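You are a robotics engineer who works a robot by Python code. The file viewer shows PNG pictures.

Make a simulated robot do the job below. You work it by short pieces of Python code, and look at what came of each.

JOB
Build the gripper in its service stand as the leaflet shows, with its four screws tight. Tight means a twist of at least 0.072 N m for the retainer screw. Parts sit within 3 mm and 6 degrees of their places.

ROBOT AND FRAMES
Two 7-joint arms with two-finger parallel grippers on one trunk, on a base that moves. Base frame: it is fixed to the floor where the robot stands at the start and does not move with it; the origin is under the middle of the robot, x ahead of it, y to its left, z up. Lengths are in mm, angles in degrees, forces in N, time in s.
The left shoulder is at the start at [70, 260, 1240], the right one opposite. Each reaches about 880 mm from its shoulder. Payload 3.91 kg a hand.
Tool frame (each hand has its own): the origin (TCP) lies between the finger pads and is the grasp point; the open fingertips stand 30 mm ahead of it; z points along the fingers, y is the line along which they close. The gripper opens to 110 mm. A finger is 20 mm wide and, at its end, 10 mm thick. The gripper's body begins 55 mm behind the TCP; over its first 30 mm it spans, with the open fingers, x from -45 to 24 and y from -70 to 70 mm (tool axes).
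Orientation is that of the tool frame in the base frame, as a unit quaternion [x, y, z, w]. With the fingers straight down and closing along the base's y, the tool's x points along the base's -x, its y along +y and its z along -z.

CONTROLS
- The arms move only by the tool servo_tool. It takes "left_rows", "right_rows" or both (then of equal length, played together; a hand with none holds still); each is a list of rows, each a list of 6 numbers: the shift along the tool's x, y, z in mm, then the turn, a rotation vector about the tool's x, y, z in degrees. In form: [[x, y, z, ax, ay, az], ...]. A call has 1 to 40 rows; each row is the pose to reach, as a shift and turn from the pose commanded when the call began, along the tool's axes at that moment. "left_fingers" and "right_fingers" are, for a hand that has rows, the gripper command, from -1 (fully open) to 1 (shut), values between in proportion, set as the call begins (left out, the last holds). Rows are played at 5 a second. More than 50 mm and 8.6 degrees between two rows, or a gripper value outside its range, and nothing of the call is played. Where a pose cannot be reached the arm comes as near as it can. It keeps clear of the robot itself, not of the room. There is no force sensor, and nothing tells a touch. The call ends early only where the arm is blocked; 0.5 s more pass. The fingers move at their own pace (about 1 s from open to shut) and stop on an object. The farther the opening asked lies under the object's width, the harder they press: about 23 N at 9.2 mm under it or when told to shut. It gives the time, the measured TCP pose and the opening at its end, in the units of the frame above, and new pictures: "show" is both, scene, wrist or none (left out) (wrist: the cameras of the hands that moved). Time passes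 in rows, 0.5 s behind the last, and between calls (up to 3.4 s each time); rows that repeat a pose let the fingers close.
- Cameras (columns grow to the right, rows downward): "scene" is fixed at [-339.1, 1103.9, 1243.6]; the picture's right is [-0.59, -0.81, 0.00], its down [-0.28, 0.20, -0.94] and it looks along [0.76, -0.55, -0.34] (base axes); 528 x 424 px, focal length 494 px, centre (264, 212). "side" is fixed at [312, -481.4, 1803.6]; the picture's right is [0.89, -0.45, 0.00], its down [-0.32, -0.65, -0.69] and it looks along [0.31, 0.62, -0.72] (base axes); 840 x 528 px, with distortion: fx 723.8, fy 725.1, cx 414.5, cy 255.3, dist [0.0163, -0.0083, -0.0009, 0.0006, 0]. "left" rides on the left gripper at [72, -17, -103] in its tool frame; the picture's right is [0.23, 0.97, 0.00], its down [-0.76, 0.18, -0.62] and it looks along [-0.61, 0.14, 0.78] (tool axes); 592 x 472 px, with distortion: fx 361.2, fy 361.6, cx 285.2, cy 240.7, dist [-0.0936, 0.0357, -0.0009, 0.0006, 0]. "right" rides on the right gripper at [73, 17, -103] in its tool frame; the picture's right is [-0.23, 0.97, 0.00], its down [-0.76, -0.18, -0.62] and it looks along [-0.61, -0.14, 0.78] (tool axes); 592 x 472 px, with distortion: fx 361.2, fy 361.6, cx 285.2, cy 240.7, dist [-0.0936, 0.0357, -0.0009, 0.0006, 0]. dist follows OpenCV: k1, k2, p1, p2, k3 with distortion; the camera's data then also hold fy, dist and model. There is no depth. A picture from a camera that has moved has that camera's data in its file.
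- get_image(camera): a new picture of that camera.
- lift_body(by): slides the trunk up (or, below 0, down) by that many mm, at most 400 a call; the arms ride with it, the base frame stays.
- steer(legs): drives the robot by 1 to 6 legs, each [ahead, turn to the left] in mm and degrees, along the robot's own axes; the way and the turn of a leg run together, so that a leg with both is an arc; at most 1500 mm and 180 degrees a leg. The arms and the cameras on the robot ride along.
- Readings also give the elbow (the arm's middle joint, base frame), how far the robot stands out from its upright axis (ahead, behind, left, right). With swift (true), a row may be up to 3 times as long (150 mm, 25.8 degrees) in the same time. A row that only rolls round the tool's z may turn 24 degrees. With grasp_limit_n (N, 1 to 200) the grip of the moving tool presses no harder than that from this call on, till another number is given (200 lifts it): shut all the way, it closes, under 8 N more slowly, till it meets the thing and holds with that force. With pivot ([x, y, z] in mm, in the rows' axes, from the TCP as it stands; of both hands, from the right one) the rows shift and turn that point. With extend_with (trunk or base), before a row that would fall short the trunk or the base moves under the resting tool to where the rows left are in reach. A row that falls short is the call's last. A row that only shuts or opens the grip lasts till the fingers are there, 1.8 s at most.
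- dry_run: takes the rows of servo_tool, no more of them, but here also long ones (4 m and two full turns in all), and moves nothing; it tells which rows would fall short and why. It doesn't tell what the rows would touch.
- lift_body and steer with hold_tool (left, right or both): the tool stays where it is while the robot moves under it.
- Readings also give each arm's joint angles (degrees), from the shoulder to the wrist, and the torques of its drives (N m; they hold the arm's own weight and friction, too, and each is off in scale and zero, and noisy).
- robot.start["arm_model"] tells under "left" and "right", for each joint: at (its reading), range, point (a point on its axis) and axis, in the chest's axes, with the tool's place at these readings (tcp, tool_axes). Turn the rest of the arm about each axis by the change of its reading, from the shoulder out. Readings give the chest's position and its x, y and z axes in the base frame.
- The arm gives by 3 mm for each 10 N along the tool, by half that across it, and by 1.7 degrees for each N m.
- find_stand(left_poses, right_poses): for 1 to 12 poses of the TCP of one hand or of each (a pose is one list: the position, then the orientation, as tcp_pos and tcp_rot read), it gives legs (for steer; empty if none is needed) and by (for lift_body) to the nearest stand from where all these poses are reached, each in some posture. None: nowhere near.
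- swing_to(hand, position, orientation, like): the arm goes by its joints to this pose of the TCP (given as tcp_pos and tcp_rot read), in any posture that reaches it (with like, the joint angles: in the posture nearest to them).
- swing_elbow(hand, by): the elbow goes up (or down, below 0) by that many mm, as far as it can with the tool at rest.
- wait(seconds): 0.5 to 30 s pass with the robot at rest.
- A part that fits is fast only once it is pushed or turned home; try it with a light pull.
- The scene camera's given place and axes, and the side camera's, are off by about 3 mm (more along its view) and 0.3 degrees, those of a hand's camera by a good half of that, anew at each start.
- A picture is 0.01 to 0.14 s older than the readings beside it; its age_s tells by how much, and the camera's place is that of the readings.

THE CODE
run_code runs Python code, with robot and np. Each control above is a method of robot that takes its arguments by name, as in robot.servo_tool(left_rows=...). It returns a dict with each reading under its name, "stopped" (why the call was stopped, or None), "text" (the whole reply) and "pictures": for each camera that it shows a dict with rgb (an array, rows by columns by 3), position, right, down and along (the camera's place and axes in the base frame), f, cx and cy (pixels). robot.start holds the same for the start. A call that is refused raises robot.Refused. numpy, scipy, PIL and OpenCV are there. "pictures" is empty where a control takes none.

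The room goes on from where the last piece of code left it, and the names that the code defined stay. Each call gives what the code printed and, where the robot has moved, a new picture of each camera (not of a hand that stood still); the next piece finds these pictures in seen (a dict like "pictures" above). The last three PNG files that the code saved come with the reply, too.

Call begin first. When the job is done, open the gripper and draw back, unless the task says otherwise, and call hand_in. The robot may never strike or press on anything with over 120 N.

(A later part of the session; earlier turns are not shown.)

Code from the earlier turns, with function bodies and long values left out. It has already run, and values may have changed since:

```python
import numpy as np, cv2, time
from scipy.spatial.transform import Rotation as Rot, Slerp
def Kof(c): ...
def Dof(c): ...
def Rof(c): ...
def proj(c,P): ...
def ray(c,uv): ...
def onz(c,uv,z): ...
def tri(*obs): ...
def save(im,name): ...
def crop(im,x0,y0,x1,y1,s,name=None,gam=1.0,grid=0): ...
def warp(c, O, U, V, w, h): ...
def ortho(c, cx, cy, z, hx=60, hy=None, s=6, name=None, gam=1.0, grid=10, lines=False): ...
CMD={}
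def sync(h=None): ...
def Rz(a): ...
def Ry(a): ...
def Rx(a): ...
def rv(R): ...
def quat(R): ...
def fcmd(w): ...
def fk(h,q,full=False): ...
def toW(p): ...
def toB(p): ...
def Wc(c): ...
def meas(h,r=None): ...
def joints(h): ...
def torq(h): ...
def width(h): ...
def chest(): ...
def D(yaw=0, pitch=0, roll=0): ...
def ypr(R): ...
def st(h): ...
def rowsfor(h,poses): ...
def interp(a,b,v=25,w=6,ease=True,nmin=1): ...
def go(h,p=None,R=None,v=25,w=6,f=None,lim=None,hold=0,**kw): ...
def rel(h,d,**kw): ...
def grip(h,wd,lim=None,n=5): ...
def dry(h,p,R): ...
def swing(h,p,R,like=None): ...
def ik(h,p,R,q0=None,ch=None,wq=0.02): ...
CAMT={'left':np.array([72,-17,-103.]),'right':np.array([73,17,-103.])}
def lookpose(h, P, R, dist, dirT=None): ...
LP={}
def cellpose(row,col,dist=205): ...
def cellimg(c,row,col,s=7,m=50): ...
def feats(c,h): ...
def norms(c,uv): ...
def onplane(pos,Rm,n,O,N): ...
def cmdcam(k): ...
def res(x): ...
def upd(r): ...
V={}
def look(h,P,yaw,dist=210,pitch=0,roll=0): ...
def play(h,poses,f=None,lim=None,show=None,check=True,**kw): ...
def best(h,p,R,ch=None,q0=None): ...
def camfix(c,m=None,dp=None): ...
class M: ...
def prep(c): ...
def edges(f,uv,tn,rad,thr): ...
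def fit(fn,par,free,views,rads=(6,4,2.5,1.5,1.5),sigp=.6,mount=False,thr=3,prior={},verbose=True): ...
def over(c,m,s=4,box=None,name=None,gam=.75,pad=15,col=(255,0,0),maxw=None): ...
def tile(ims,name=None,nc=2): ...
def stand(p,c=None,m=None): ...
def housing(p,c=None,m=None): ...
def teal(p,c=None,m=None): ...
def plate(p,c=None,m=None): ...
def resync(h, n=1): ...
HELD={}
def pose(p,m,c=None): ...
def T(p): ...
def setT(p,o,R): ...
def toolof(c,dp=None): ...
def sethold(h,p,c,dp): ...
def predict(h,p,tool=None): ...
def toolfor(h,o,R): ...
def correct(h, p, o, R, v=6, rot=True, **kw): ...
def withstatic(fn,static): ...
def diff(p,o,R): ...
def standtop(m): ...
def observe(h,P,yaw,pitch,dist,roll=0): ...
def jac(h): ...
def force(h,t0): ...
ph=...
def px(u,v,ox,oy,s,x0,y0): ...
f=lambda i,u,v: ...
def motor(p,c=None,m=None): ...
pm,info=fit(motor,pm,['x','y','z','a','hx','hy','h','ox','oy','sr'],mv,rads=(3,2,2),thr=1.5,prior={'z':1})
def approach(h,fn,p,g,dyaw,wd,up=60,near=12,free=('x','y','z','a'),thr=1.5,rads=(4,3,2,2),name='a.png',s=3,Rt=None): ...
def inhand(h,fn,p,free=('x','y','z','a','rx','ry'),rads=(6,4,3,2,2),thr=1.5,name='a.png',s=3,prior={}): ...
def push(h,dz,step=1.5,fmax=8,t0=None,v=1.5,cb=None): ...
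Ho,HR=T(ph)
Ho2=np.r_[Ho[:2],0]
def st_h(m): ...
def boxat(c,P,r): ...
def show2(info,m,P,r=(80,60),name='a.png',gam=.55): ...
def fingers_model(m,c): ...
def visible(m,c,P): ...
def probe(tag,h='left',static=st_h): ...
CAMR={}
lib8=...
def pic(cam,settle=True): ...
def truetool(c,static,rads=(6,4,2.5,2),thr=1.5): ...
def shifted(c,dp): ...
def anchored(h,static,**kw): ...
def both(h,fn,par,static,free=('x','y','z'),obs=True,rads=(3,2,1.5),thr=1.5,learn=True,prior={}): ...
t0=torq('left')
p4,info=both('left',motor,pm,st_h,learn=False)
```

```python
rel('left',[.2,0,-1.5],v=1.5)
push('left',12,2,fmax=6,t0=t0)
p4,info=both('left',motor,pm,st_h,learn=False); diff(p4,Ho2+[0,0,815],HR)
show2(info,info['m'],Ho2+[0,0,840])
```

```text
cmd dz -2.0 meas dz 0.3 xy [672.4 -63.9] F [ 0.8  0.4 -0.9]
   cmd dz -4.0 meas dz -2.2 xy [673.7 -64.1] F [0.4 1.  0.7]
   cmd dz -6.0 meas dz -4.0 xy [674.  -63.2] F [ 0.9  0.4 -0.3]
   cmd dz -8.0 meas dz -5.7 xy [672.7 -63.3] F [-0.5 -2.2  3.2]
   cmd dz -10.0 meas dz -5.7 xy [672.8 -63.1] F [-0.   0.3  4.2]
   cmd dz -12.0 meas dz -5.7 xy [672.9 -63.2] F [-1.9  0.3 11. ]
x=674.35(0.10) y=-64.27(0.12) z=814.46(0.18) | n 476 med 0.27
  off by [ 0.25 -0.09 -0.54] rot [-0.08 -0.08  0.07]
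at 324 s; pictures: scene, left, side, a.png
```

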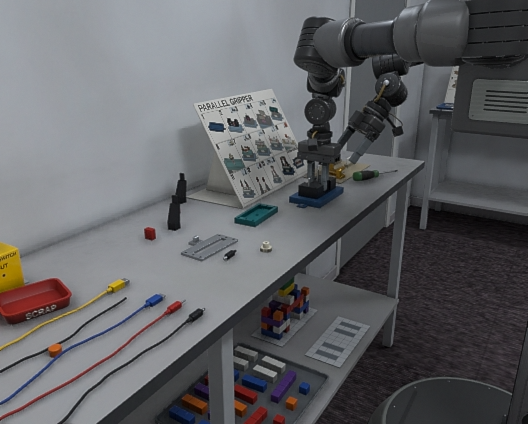

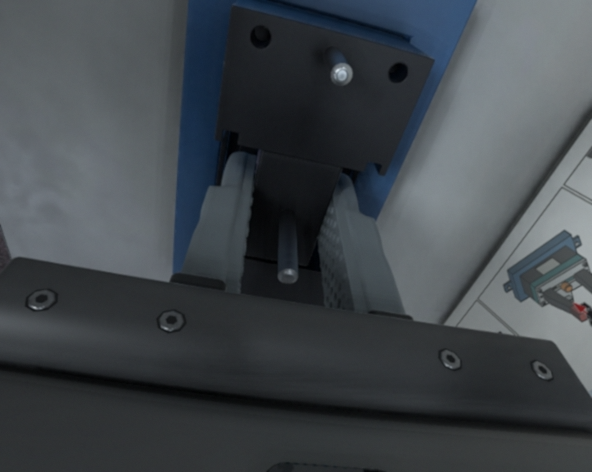

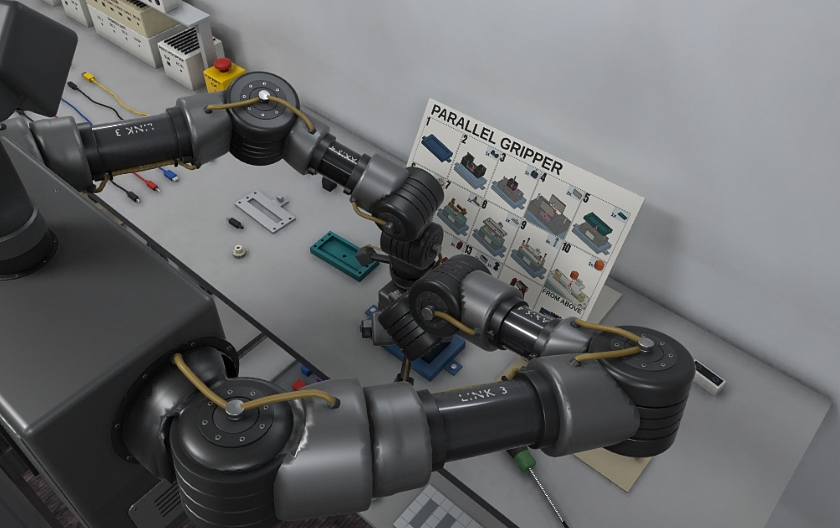

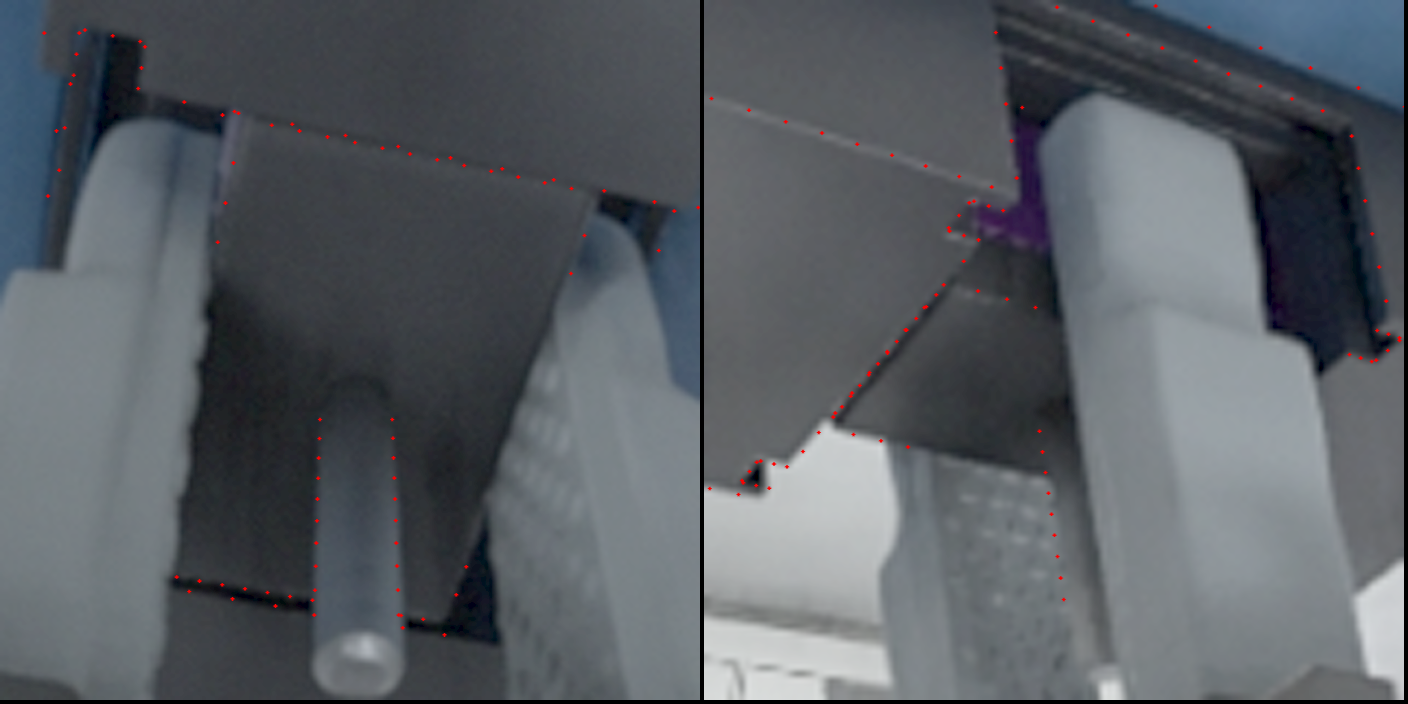

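```python
rel('left',[0,0,4.5],v=2); grip('left',38); rel('left',[0,0,85],v=15)
pm=dict(p4)
go('left',[665,120,990],D(-90,20),f=-1)
cv=[V[k] for k in V if k[0]=='cover']
tile([ortho(camfix(c),765,-440,830,50,50,6) for c in cv],'a.png',3);
```

```text
at 331 s; pictures: scene, left, side, a.png
```

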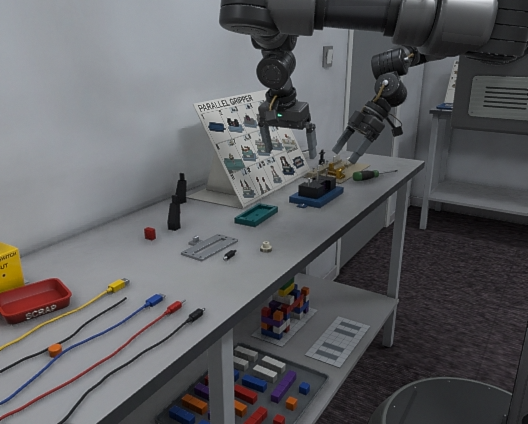

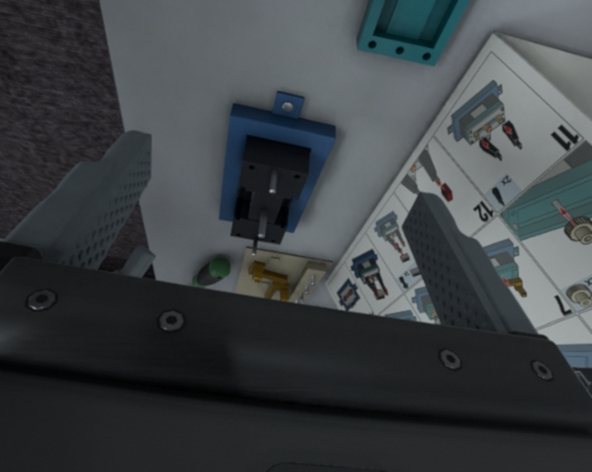

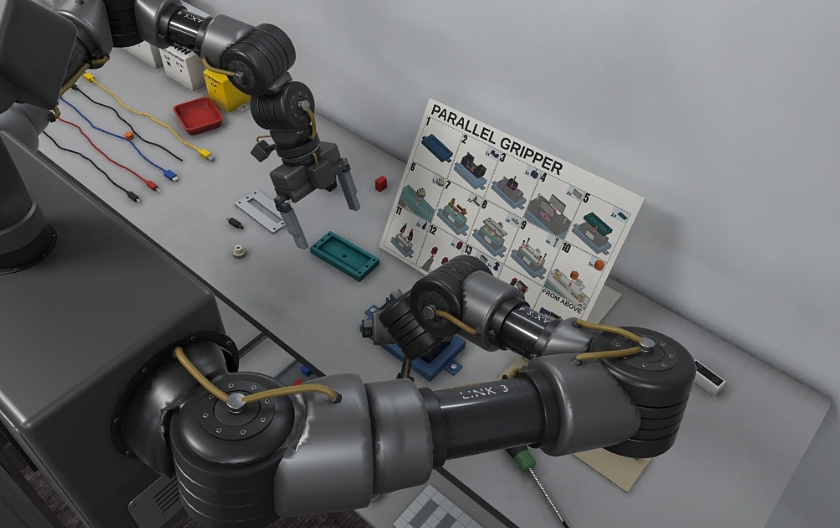

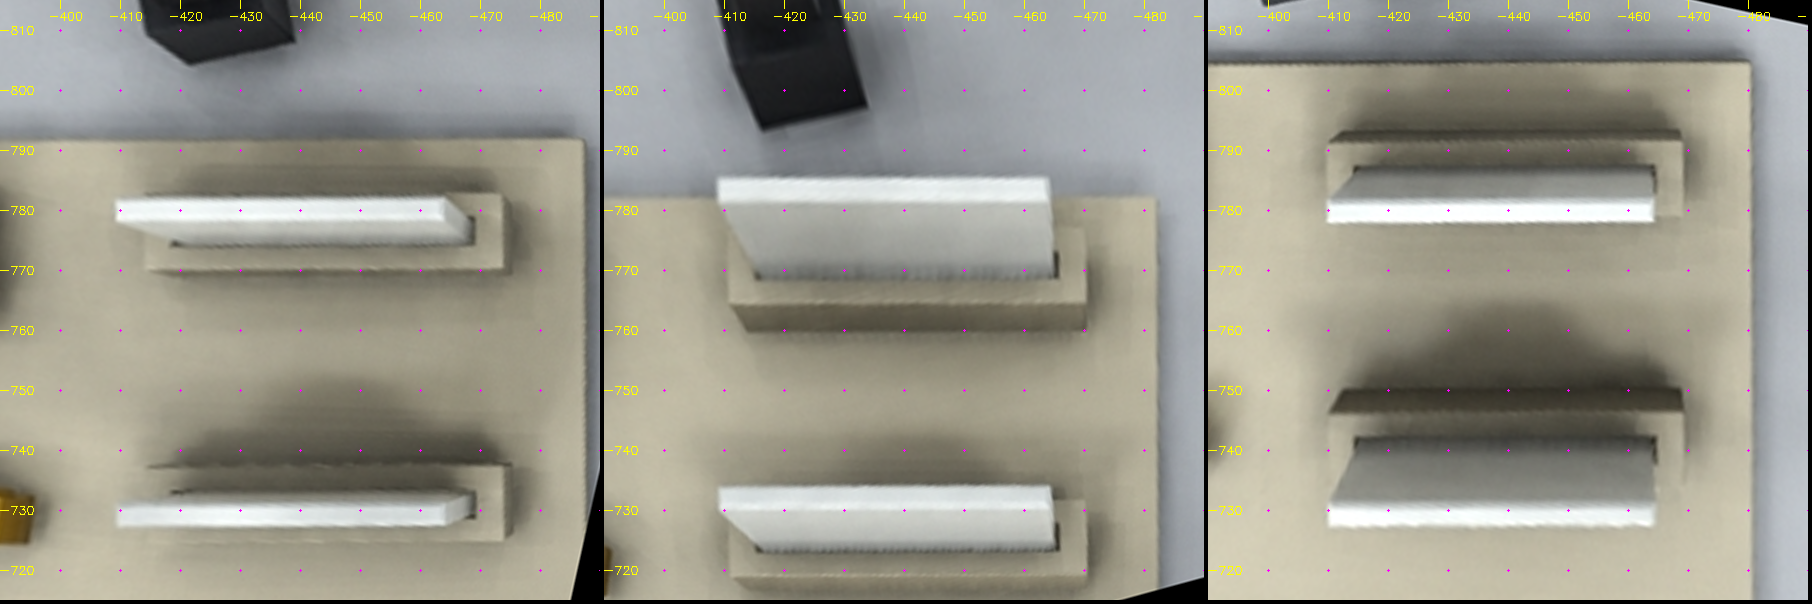

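```python
def cover(p,c=None,m=None):
    m=pose(p,m or M()); a,b,h=p['hx'],p['hy'],p['h']; lo=p.get('lo',0)
    m.solid(-a,a,-b,b,0,h); m.rect(-a,a,-b,b,h,14)
    if lo==0: m.rect(-a,a,-b,b,0,14)
    for x in(-a,a):
        for y in(-b,b): m.line([x,y,lo],[x,y,h],10)
    return m
PC=[]
for x in(730,780):
    pc=dict(x=x,y=-437.5,z=803,a=0,hx=1.9,hy=26.8,h=30,lo=12)
    pc,info=fit(cover,pc,['x','y','z','a','hx','hy'],cv,rads=(3,2,1.5),thr=2); PC.append(pc)
tile([over(c,cover(pc),4) for c in info['cams']],'b.png',3);
go('right',[650,-250,990],D(90,0),f=fcmd(24))
p2,d=approach('right',cover,PC[0],[0,0,30+30-11],90,24,near=15,free=('x','y','z'),rads=(4,2,1.5),s=5)
```

```text
x=730.28(0.37) y=-437.65(0.41) z=802.91(0.92) a=0.33(0.19) hx=1.87(0.05) hy=26.95(0.15) | n 246 med 0.16
x=780.31(0.39) y=-437.49(0.41) z=802.96(0.91) a=0.23(0.18) hx=1.88(0.05) hy=26.90(0.15) | n 250 med 0.14
right p [ 730.2 -436.9  866.2] ypr [90.6  0.2  0.1] w 24.6 | err [-0.1  0.7 -0.7] [0.2 0.1 0.3] q [  93.   43. -126.   75.  -57.   11.   34.] stop None
x=729.74(0.61) y=-437.12(0.64) z=803.08(0.36) | n 81 med 0.16
to go [ -0.32   0.98 -14.47]
at 338 s; pictures: scene, right, side, b.png, a.png
```

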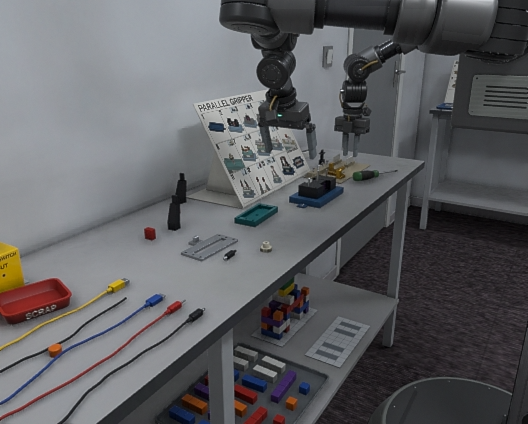

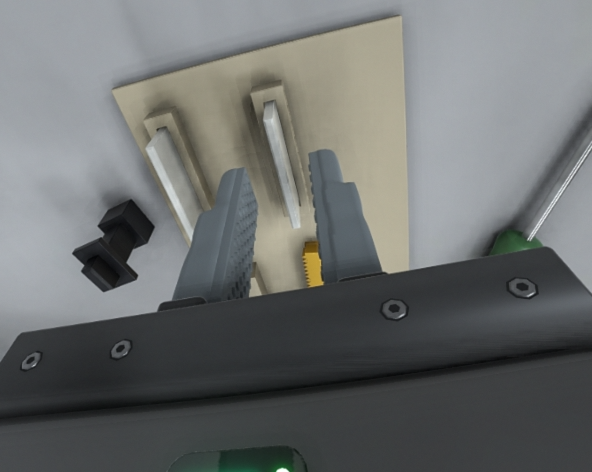

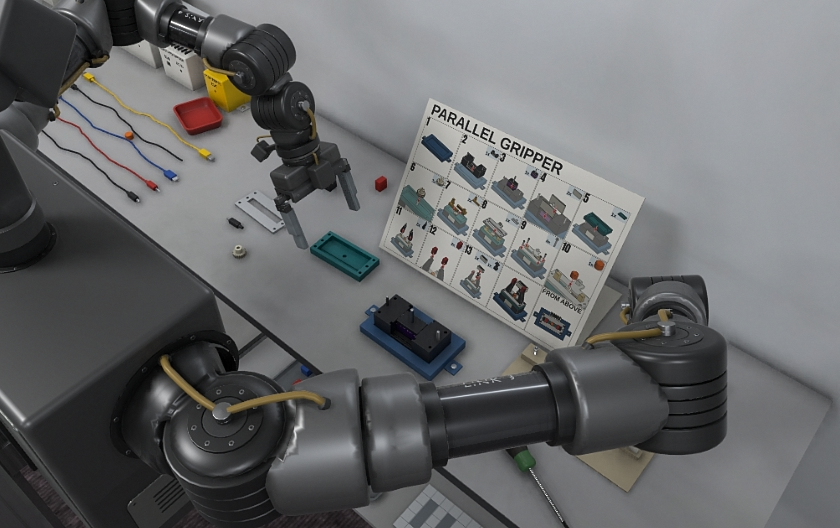

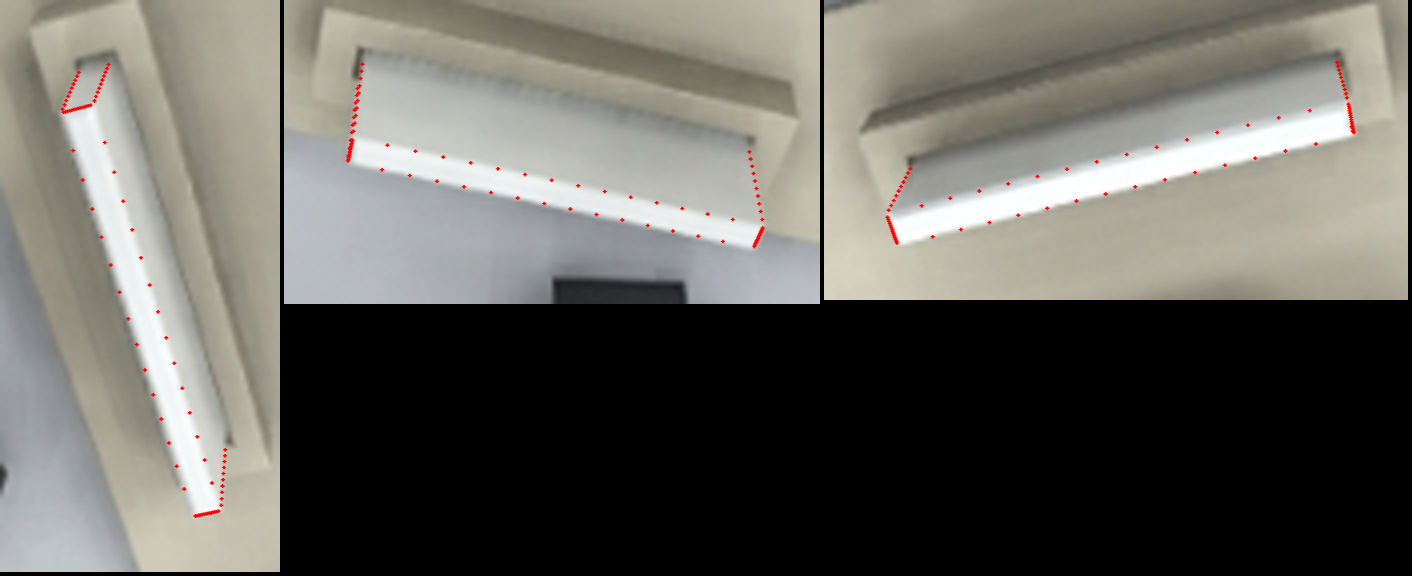

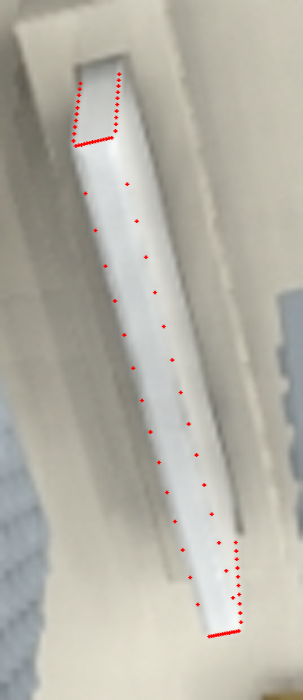

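```python
rel('right',d,v=5); grip('right',0); st('right'); t0=torq('right')
rel('right',[0,0,20],v=4); print(force('right',t0)); rel('right',[0,0,60],v=15); st('right')
pc=dict(p2,lo=0,z=p2['z']+80)
pc=inhand('right',cover,pc,free=('x','y','z','a','h'),rads=(4,3,2,1.5),thr=2,s=6,prior={'h':2,'a':.3})
```

```text
right p [ 728.6 -436.1  851.4] ypr [90.4  0.2 -0. ] w 2.9 | err [-1.3  0.6 -1. ] [ 0.2 -0.   0.1] q [  91.   42. -126.   74.  -56.   10.   34.] stop None
[-1.14699755 -0.14030315  1.22556261]
right p [ 728.1 -434.2  931.6] ypr [90.4  0.2 -0. ] w 2.9 | err [-1.9  2.5 -0.8] [ 0.2 -0.   0.1] q [ 102.   45. -126.   81.  -64.   13.   36.] stop None
x=726.65(0.58) y=-441.11(1.50) z=896.82(5.33) a=0.34(0.28) h=29.89(1.47) | n 38 med 0.17
held [ 7.2   2.54 35.74]
at 345 s; pictures: scene, right, side, a.png
```

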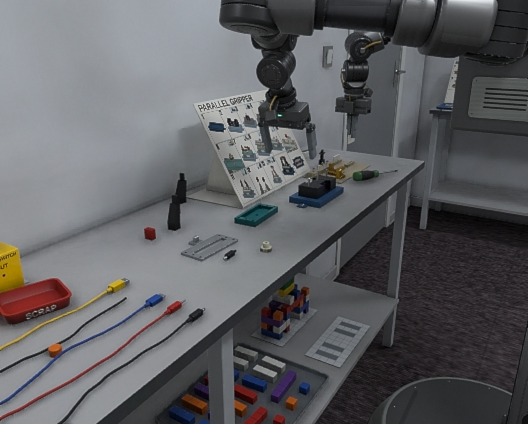

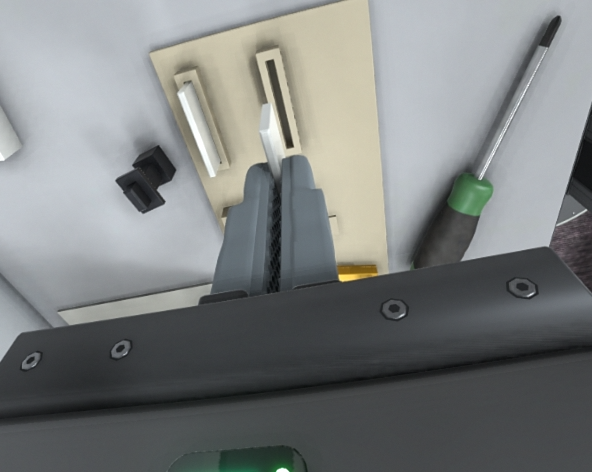

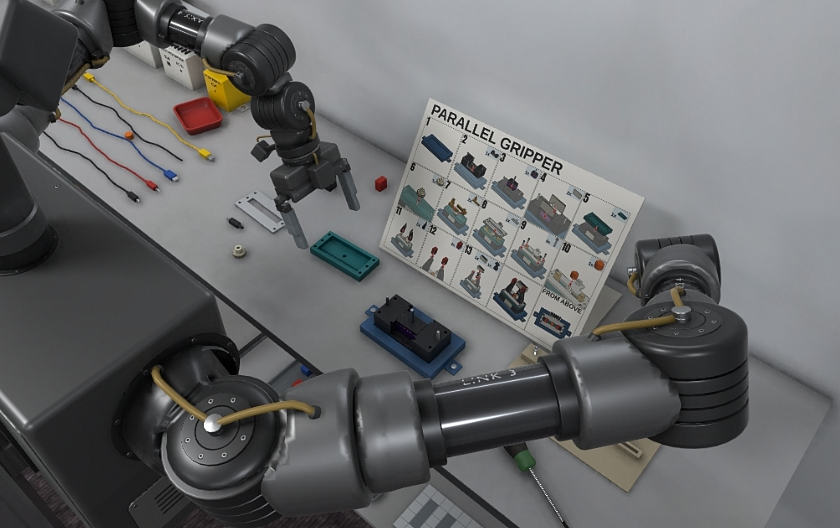

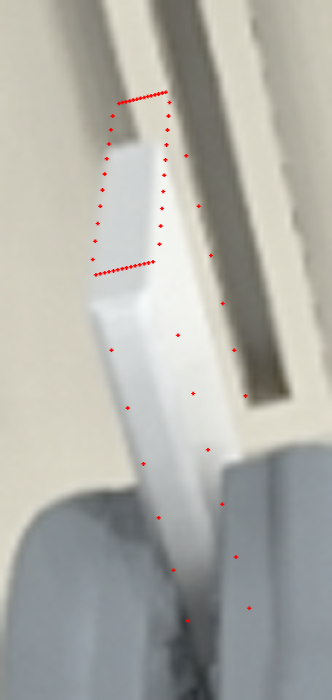

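```python
HELD['right']=(np.array([0,0,49.]),D(90).T)
pc.update(h=30,hx=1.85,hy=26.9,rx=0,ry=0)
def st_m(m): standtop(m); housing(ph,None,m); motor(pm,None,m)
gx=(ph['g0']+ph['g1'])/2; HT=ph['z']+ph['h']
Gf=Ho2+HR@[-gx,0,0]; Gb=Ho2+HR@[gx,0,0]
tp,tR=toolfor('right',[680,-250,915],HR); go('right',tp,tR,v=30)
tp,tR=toolfor('right',Gf+[0,0,895],HR); go('right',tp,tR,v=25)
tp,tR=toolfor('right',Gf+[0,0,HT+6],HR); go('right',tp,tR,v=10); st('right')
observe('left',Gf+[0,0,852],-45,36,235)
p4,info=both('right',cover,pc,st_m,free=('x','y','z'),rads=(6,4,2,1.5),thr=2); diff(p4,Gf+[0,0,HT+6],HR)
show2(info,info['m'],Gf+[0,0,860],(70,60))
```

```text
right p [648.1 -65.4 901.3] ypr [90.6  0.2 -0. ] w 2.9 | err [-1.9 -0.9 -1. ] [-0.  -0.   0.2] q [  92.    8. -113.   97.  -67.   -0.   88.] stop None
left p [591.2 -15.5 944.1] ypr [-45.2  36.1   0. ] w 109.8 | err [-0.9  0.6  1.9] [-0.1 -0.1 -0.2] q [  87.    9. -106.  124.  -61.  -44.  150.] stop None
x=648.49(0.10) y=-64.61(0.10) z=853.42(0.17) | n 679 med 0.34
held [ 1.2  -0.08 48.05]
  off by [-1.49 -0.27  0.11] rot [-0.04  0.17  0.24]
at 355 s; pictures: scene, right, left, side, a.png
```

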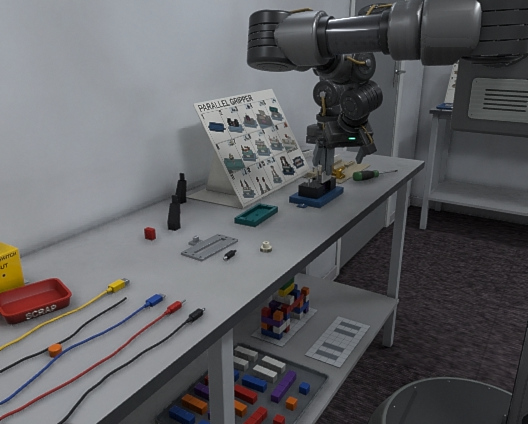

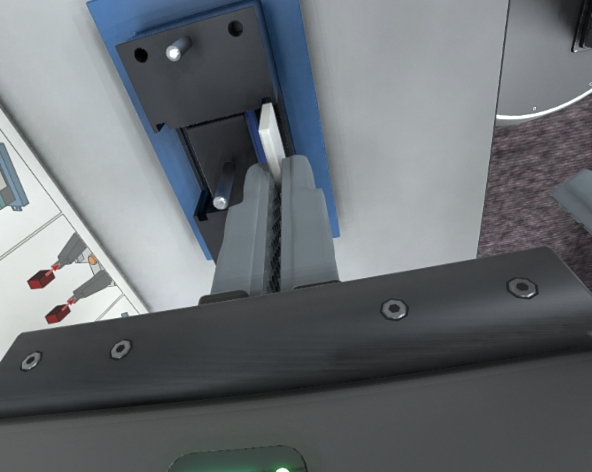

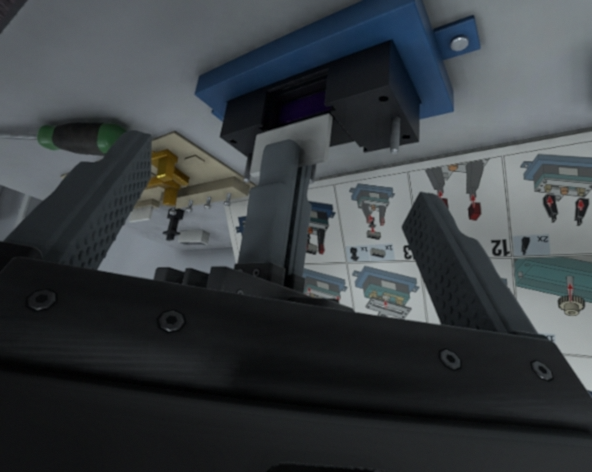

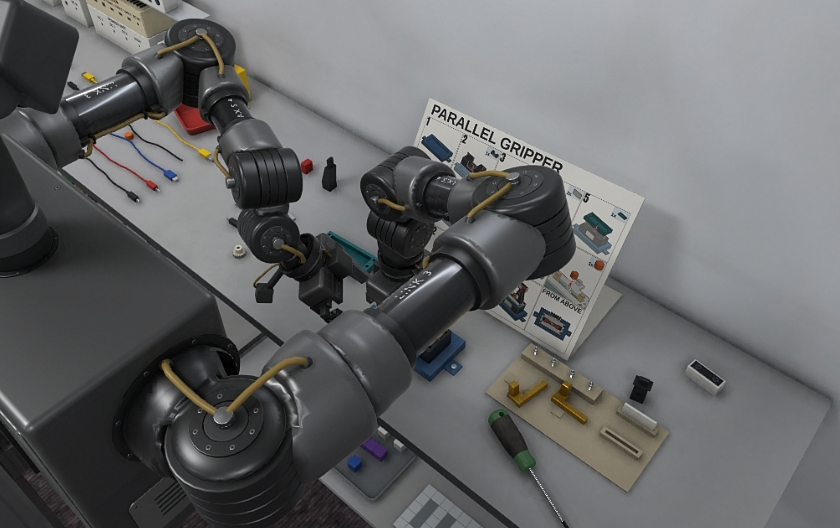

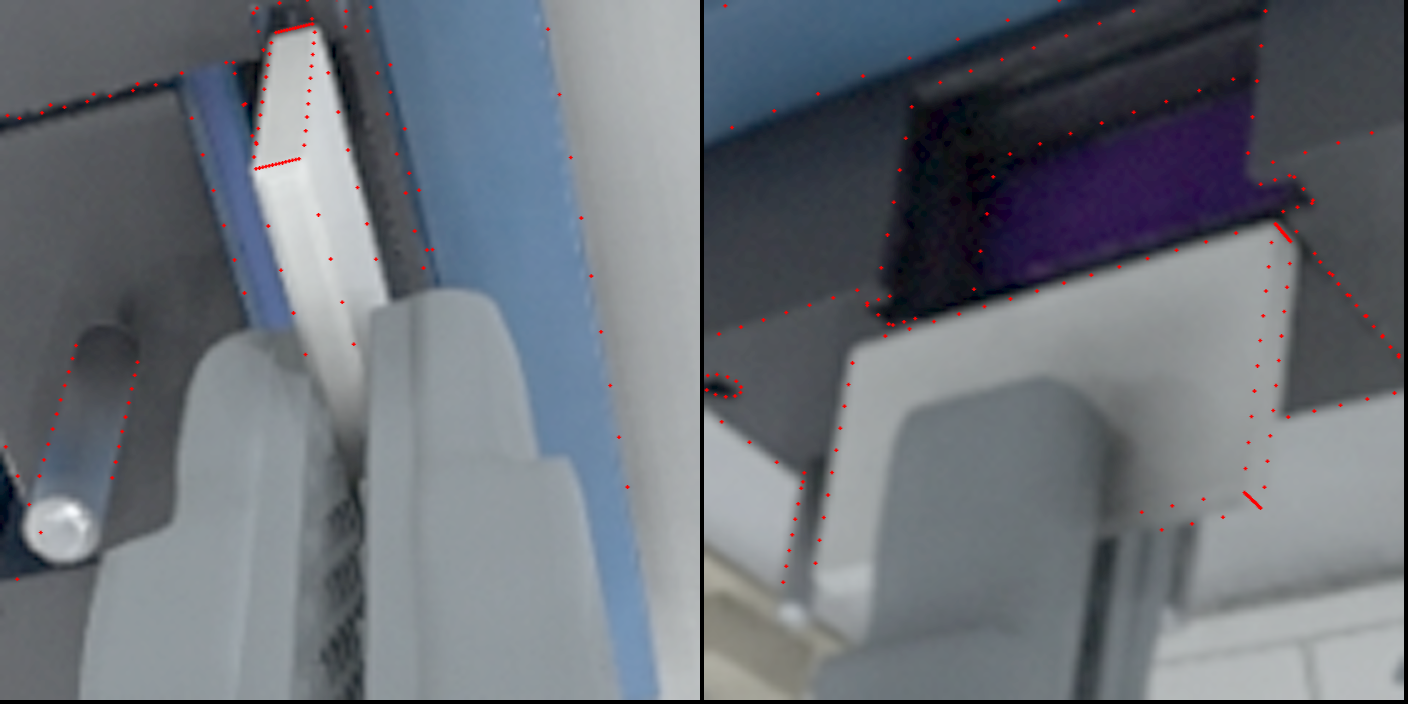

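```python
correct('right',p4,Gf+[0,0,HT+3],HR,rot='z')
p4,info=both('right',cover,pc,st_m,free=('x','y','z','a','h','hy','hx','rx','ry'),rads=(4,3,2,1.5),thr=2,prior={'h':1.5,'a':.4,'rx':1,'ry':.5,'hx':.2,'hy':.5},learn=False); diff(p4,Gf+[0,0,HT+3],HR); print(info['bias'],info['dp'])
tile([over(c,info['m'],700/(2*r),box=boxat(c,Gf+[0,dy,857],r),gam=.5) for c,r,dy in zip(info['cams'],(50,60),(-20,0))],'a.png');
```

```text
x=650.71(0.20) y=-63.94(0.15) z=852.25(0.30) a=0.10(0.33) h=30.03(0.47) hy=27.13(0.16) hx=1.96(0.08) rx=0.83(0.32) ry=0.26(0.32) | n 669 med 0.32
  off by [0.73 0.39 1.94] rot [ 0.64  0.28 -0.27]
[-0.55969822  0.83168     0.71144656] [[-0.01686697 -0.02925088  0.00521334]
 [ 0.05595199  0.02357777 -0.00033965]]
at 356 s; pictures: scene, side, a.png
```

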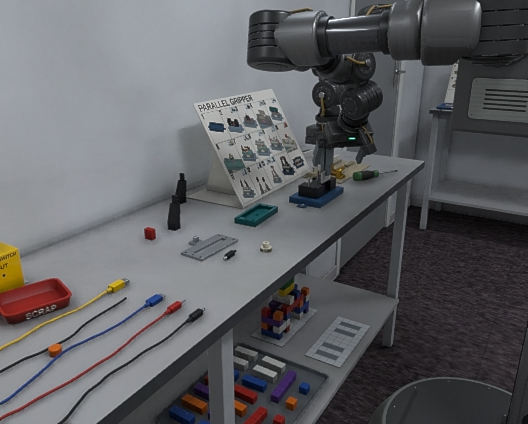

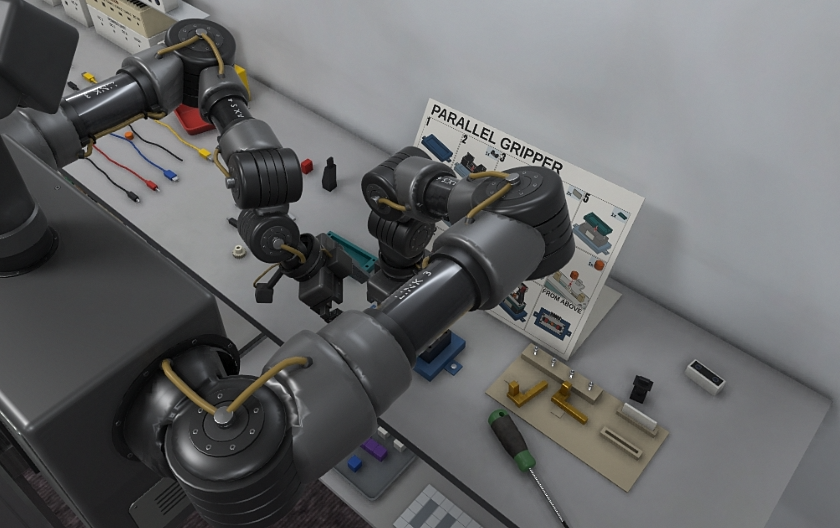

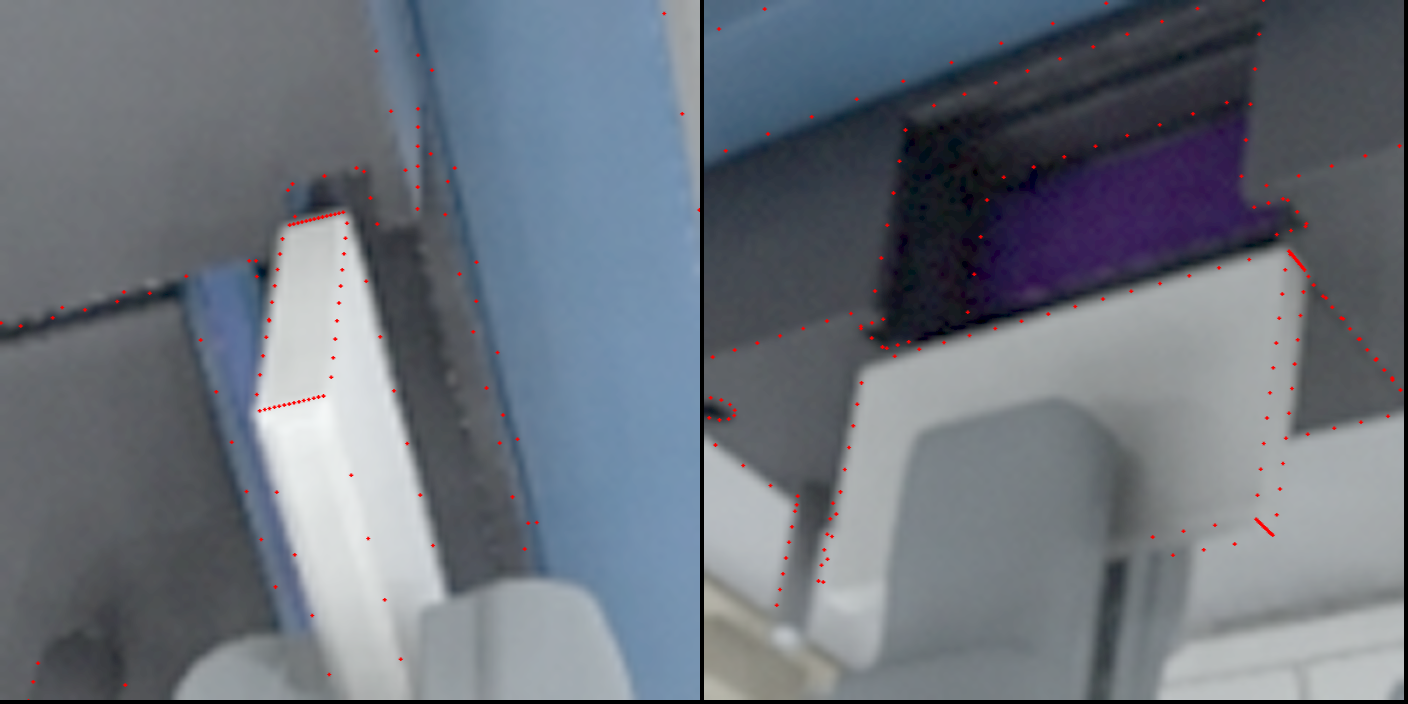

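```python
pc.update(hy=27.05,hx=1.9)
sethold('right',p4,info['raw'][0],info['dp'][0])
lib9=r'''
BIAS={'left':[],'right':[]}
def where(h,static,tag='',keep=True,**kw):
    c=anchored(h,static,**kw); tp,tR=c['tool']; b=tp-CMD[h][0]
    if keep: BIAS[h].append(b)
    return tp+tR@HELD[h][0],tR@HELD[h][1],c
def aim(h,o,n=4,v=2,**kw):
    # command so that the held part comes to o, by the mean bias
    b=np.mean(BIAS[h][-n:],0); cR=CMD[h][1]
    return go(h,np.array(o,float)-cR@HELD[h][0]-b,v=v,**kw)
def descend(h,static,xy,zs,t0=None,fmax=2.5,n=4,keep=True):
    for z in zs:
        o=np.r_[xy[:2],z]; aim(h,o,n); F=force(h,t0) if t0 is not None else np.zeros(3)
        free=F[2]<1.2 and np.linalg.norm(F[:2])<1.5
        q,R,c=where(h,static,keep=keep and free); print('  z %.1f err'%z,(q-o).round(2),'F',F.round(1))
        if F[2]>fmax: return False,q,c
    return True,q,c
'''
open('lib9.py','w').write(lib9); exec(lib9)
o,R_=T(p4); dR=HR@R_.T; go('right',R=dR@CMD['right'][1],p=CMD['right'][0]+[0,0,2])
BIAS['right']=[]; q,R_,c=where('right',st_m); print(q-Gf,rv(R_@HR.T))
descend('right',st_m,Gf,[HT+5,HT+3.5,HT+2]); t0=torq('right')
ok,q,c=descend('right',st_m,Gf,[HT+.7,HT-.7,HT-2,HT-3.5],t0)
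cl=anchored('left',st_m); m=withstatic(cover,st_m)(predict('right',pc,c['tool']))
tile([over(c_,m,700/(2*r),box=boxat(c_,Gf+[0,dy,853],r),gam=.5) for c_,r,dy in zip([c,cl],(50,60),(-20,0))],'a.png');
```

```text
held [ 0.73  0.02 47.66]
[  1.50050442  -0.5205516  853.05707791] [ 0.28982383 -0.07301785  0.18000252]
  z 852.3 err [-0.53 -0.06  0.87] F [0. 0. 0.]
  z 850.8 err [-0.39  0.62  0.46] F [0. 0. 0.]
  z 849.3 err [0.02 0.69 0.07] F [0. 0. 0.]
  z 848.0 err [ 0.37  0.71 -0.28] F [0.1 0.2 1. ]
  z 846.6 err [ 0.37  0.68 -0.09] F [-0.2 -0.2  2.1]
  z 845.3 err [ 0.4   0.68 -0.11] F [-0.5  0.6  0.9]
  z 843.8 err [-0.29  0.17 -0.79] F [-0.1  0.2  2.3]
at 365 s; pictures: scene, right, side, a.png
```

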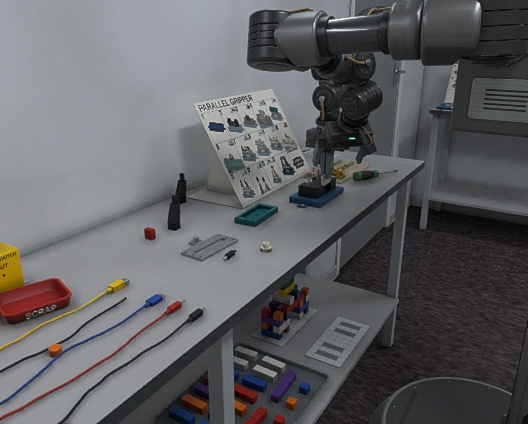

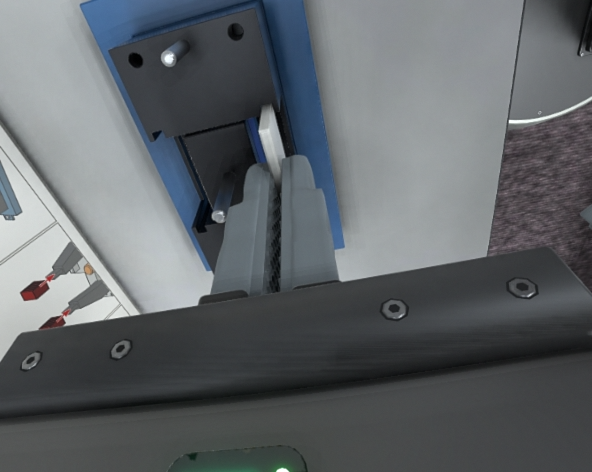

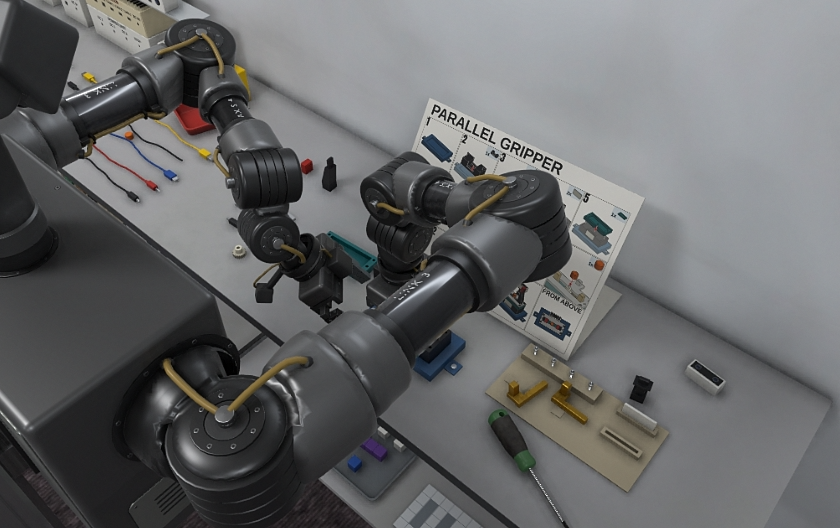

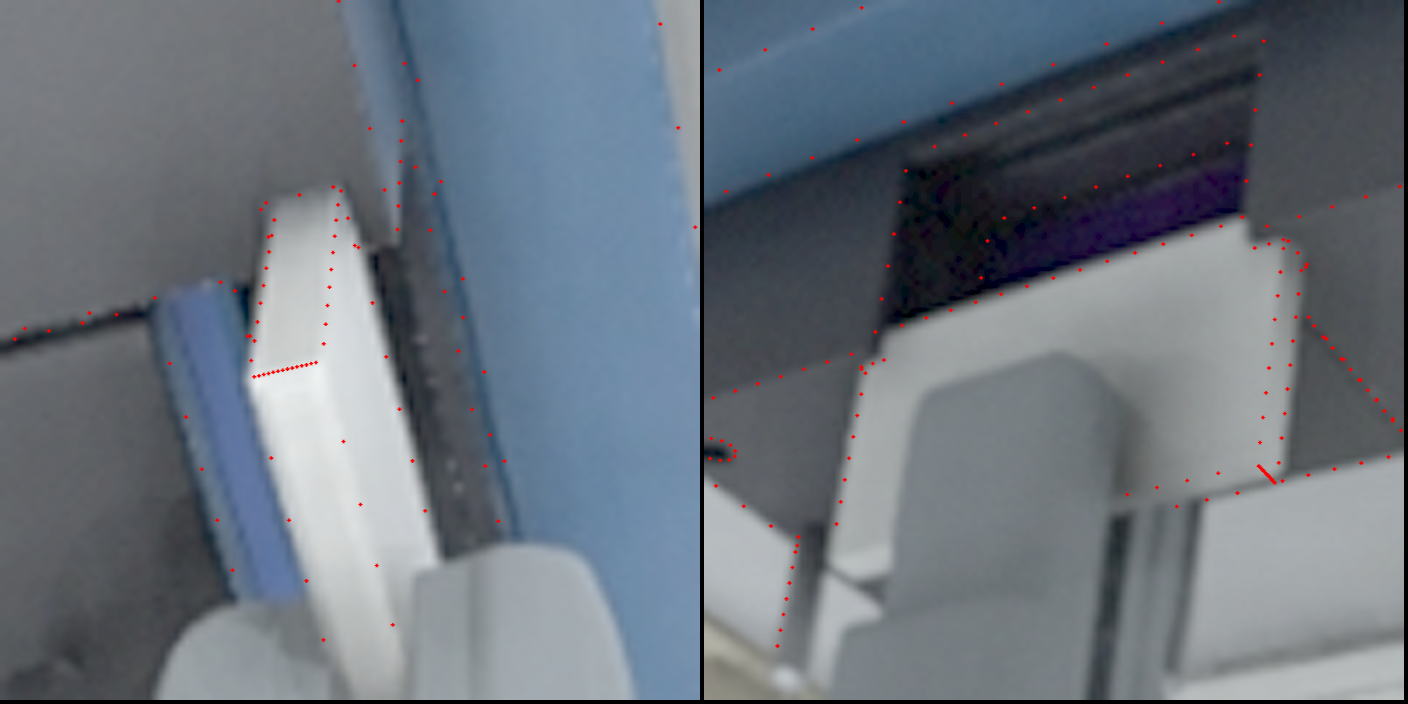

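```python
ok,q,c=descend('right',st_m,Gf,[840,836,832.5],t0,fmax=4,n=6,keep=False)
if ok:
    grip('right',8.5); st('right'); rel('right',[0,0,45],v=8)
cr=anchored('right',st_m); cl=anchored('left',st_m)
pcf,info=fit(withstatic(cover,st_m),dict(pc,x=Gf[0],y=Gf[1],z=HT-30,a=.37),['x','y','z'],[cr,cl],rads=(4,2,1.5),sigp=.3)
tile([over(c_,withstatic(cover,st_m)(pcf),700/(2*r),box=boxat(c_,Gf+[0,dy,843],r),gam=.5) for c_,r,dy in zip([cr,cl],(50,60),(-20,0))],'a.png');
```

```text
z 840.0 err [ 0.01  0.46 -1.19] F [ 1.   0.2 -1.1]
  z 836.0 err [-0.44  0.7  -0.57] F [ 2.7 -0.2  0.1]
  z 832.5 err [-0.59  0.53 -0.43] F [ 2.4 -0.7  2.2]
right p [646.7 -63.1 880.3] ypr [90.6 -0.2 -0.5] w 8.0 | err [-3.2  0.7  0.2] [ 0.3 -0.2  0.2] q [  91.    7. -114.   95.  -67.   -2.   88.] stop None
x=649.70(0.14) y=-64.33(0.13) z=816.88(0.21) | n 710 med 0.45
at 373 s; pictures: scene, right, side, a.png
```

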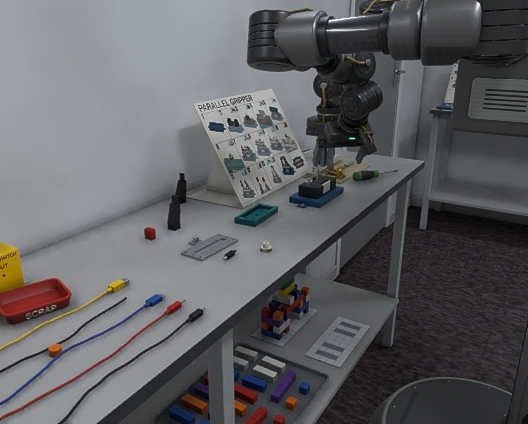

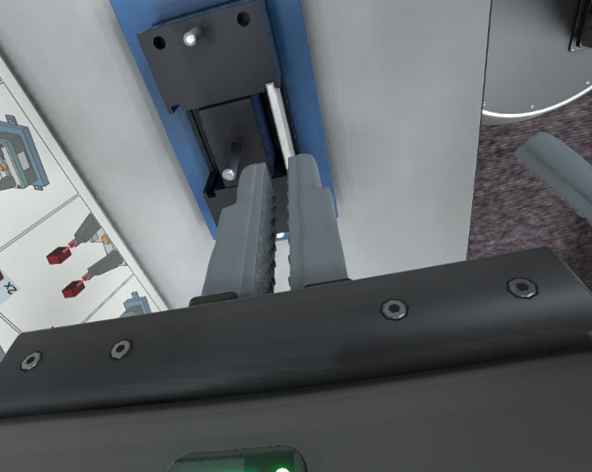

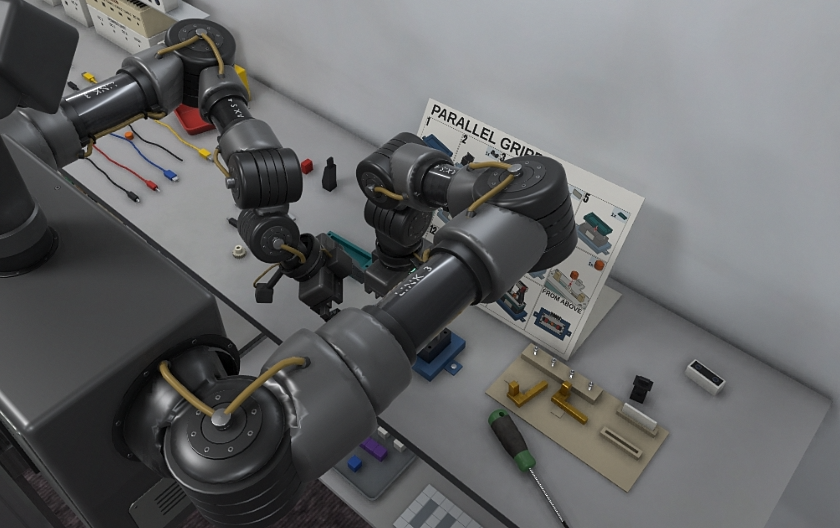

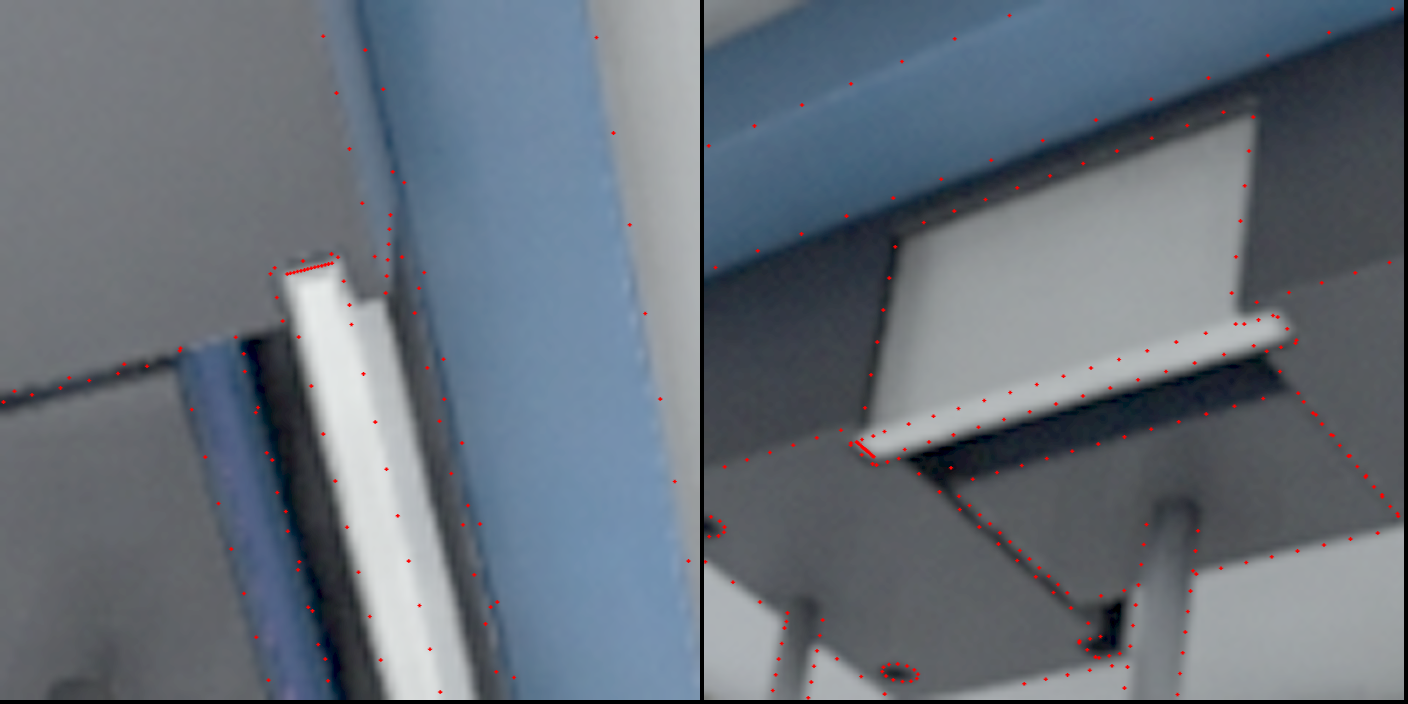

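```python
def rebase(h,n=6):
    b=np.mean(BIAS[h][-n:],0); CMD[h]=(CMD[h][0]+b,CMD[h][1]); BIAS[h]=[x-b for x in BIAS[h][-n:]]
rebase('right')
def st_c1(m): st_m(m); cover(pcf,None,m)
go('right',[660,-160,960],v=25); go('right',[760,-400,960],v=30,f=fcmd(16))
p2,d=approach('right',cover,PC[1],[0,0,30+30-11],90,16,up=60,near=15,free=('x','y','z'),rads=(4,2,1.5),s=5)
```

```text
right p [ 779.1 -436.2  865.4] ypr [90.4 -0.1 -0.3] w 16.0 | err [-1.3  1.3 -1.6] [-0.1 -0.3  0.2] q [  88.   35. -121.   55.  -61.   16.   25.] stop None
x=780.88(0.61) y=-436.36(0.64) z=803.13(0.38) | n 68 med 0.29
to go [ -0.82  -1.09 -14.18]
at 381 s; pictures: scene, right, side, a.png
```

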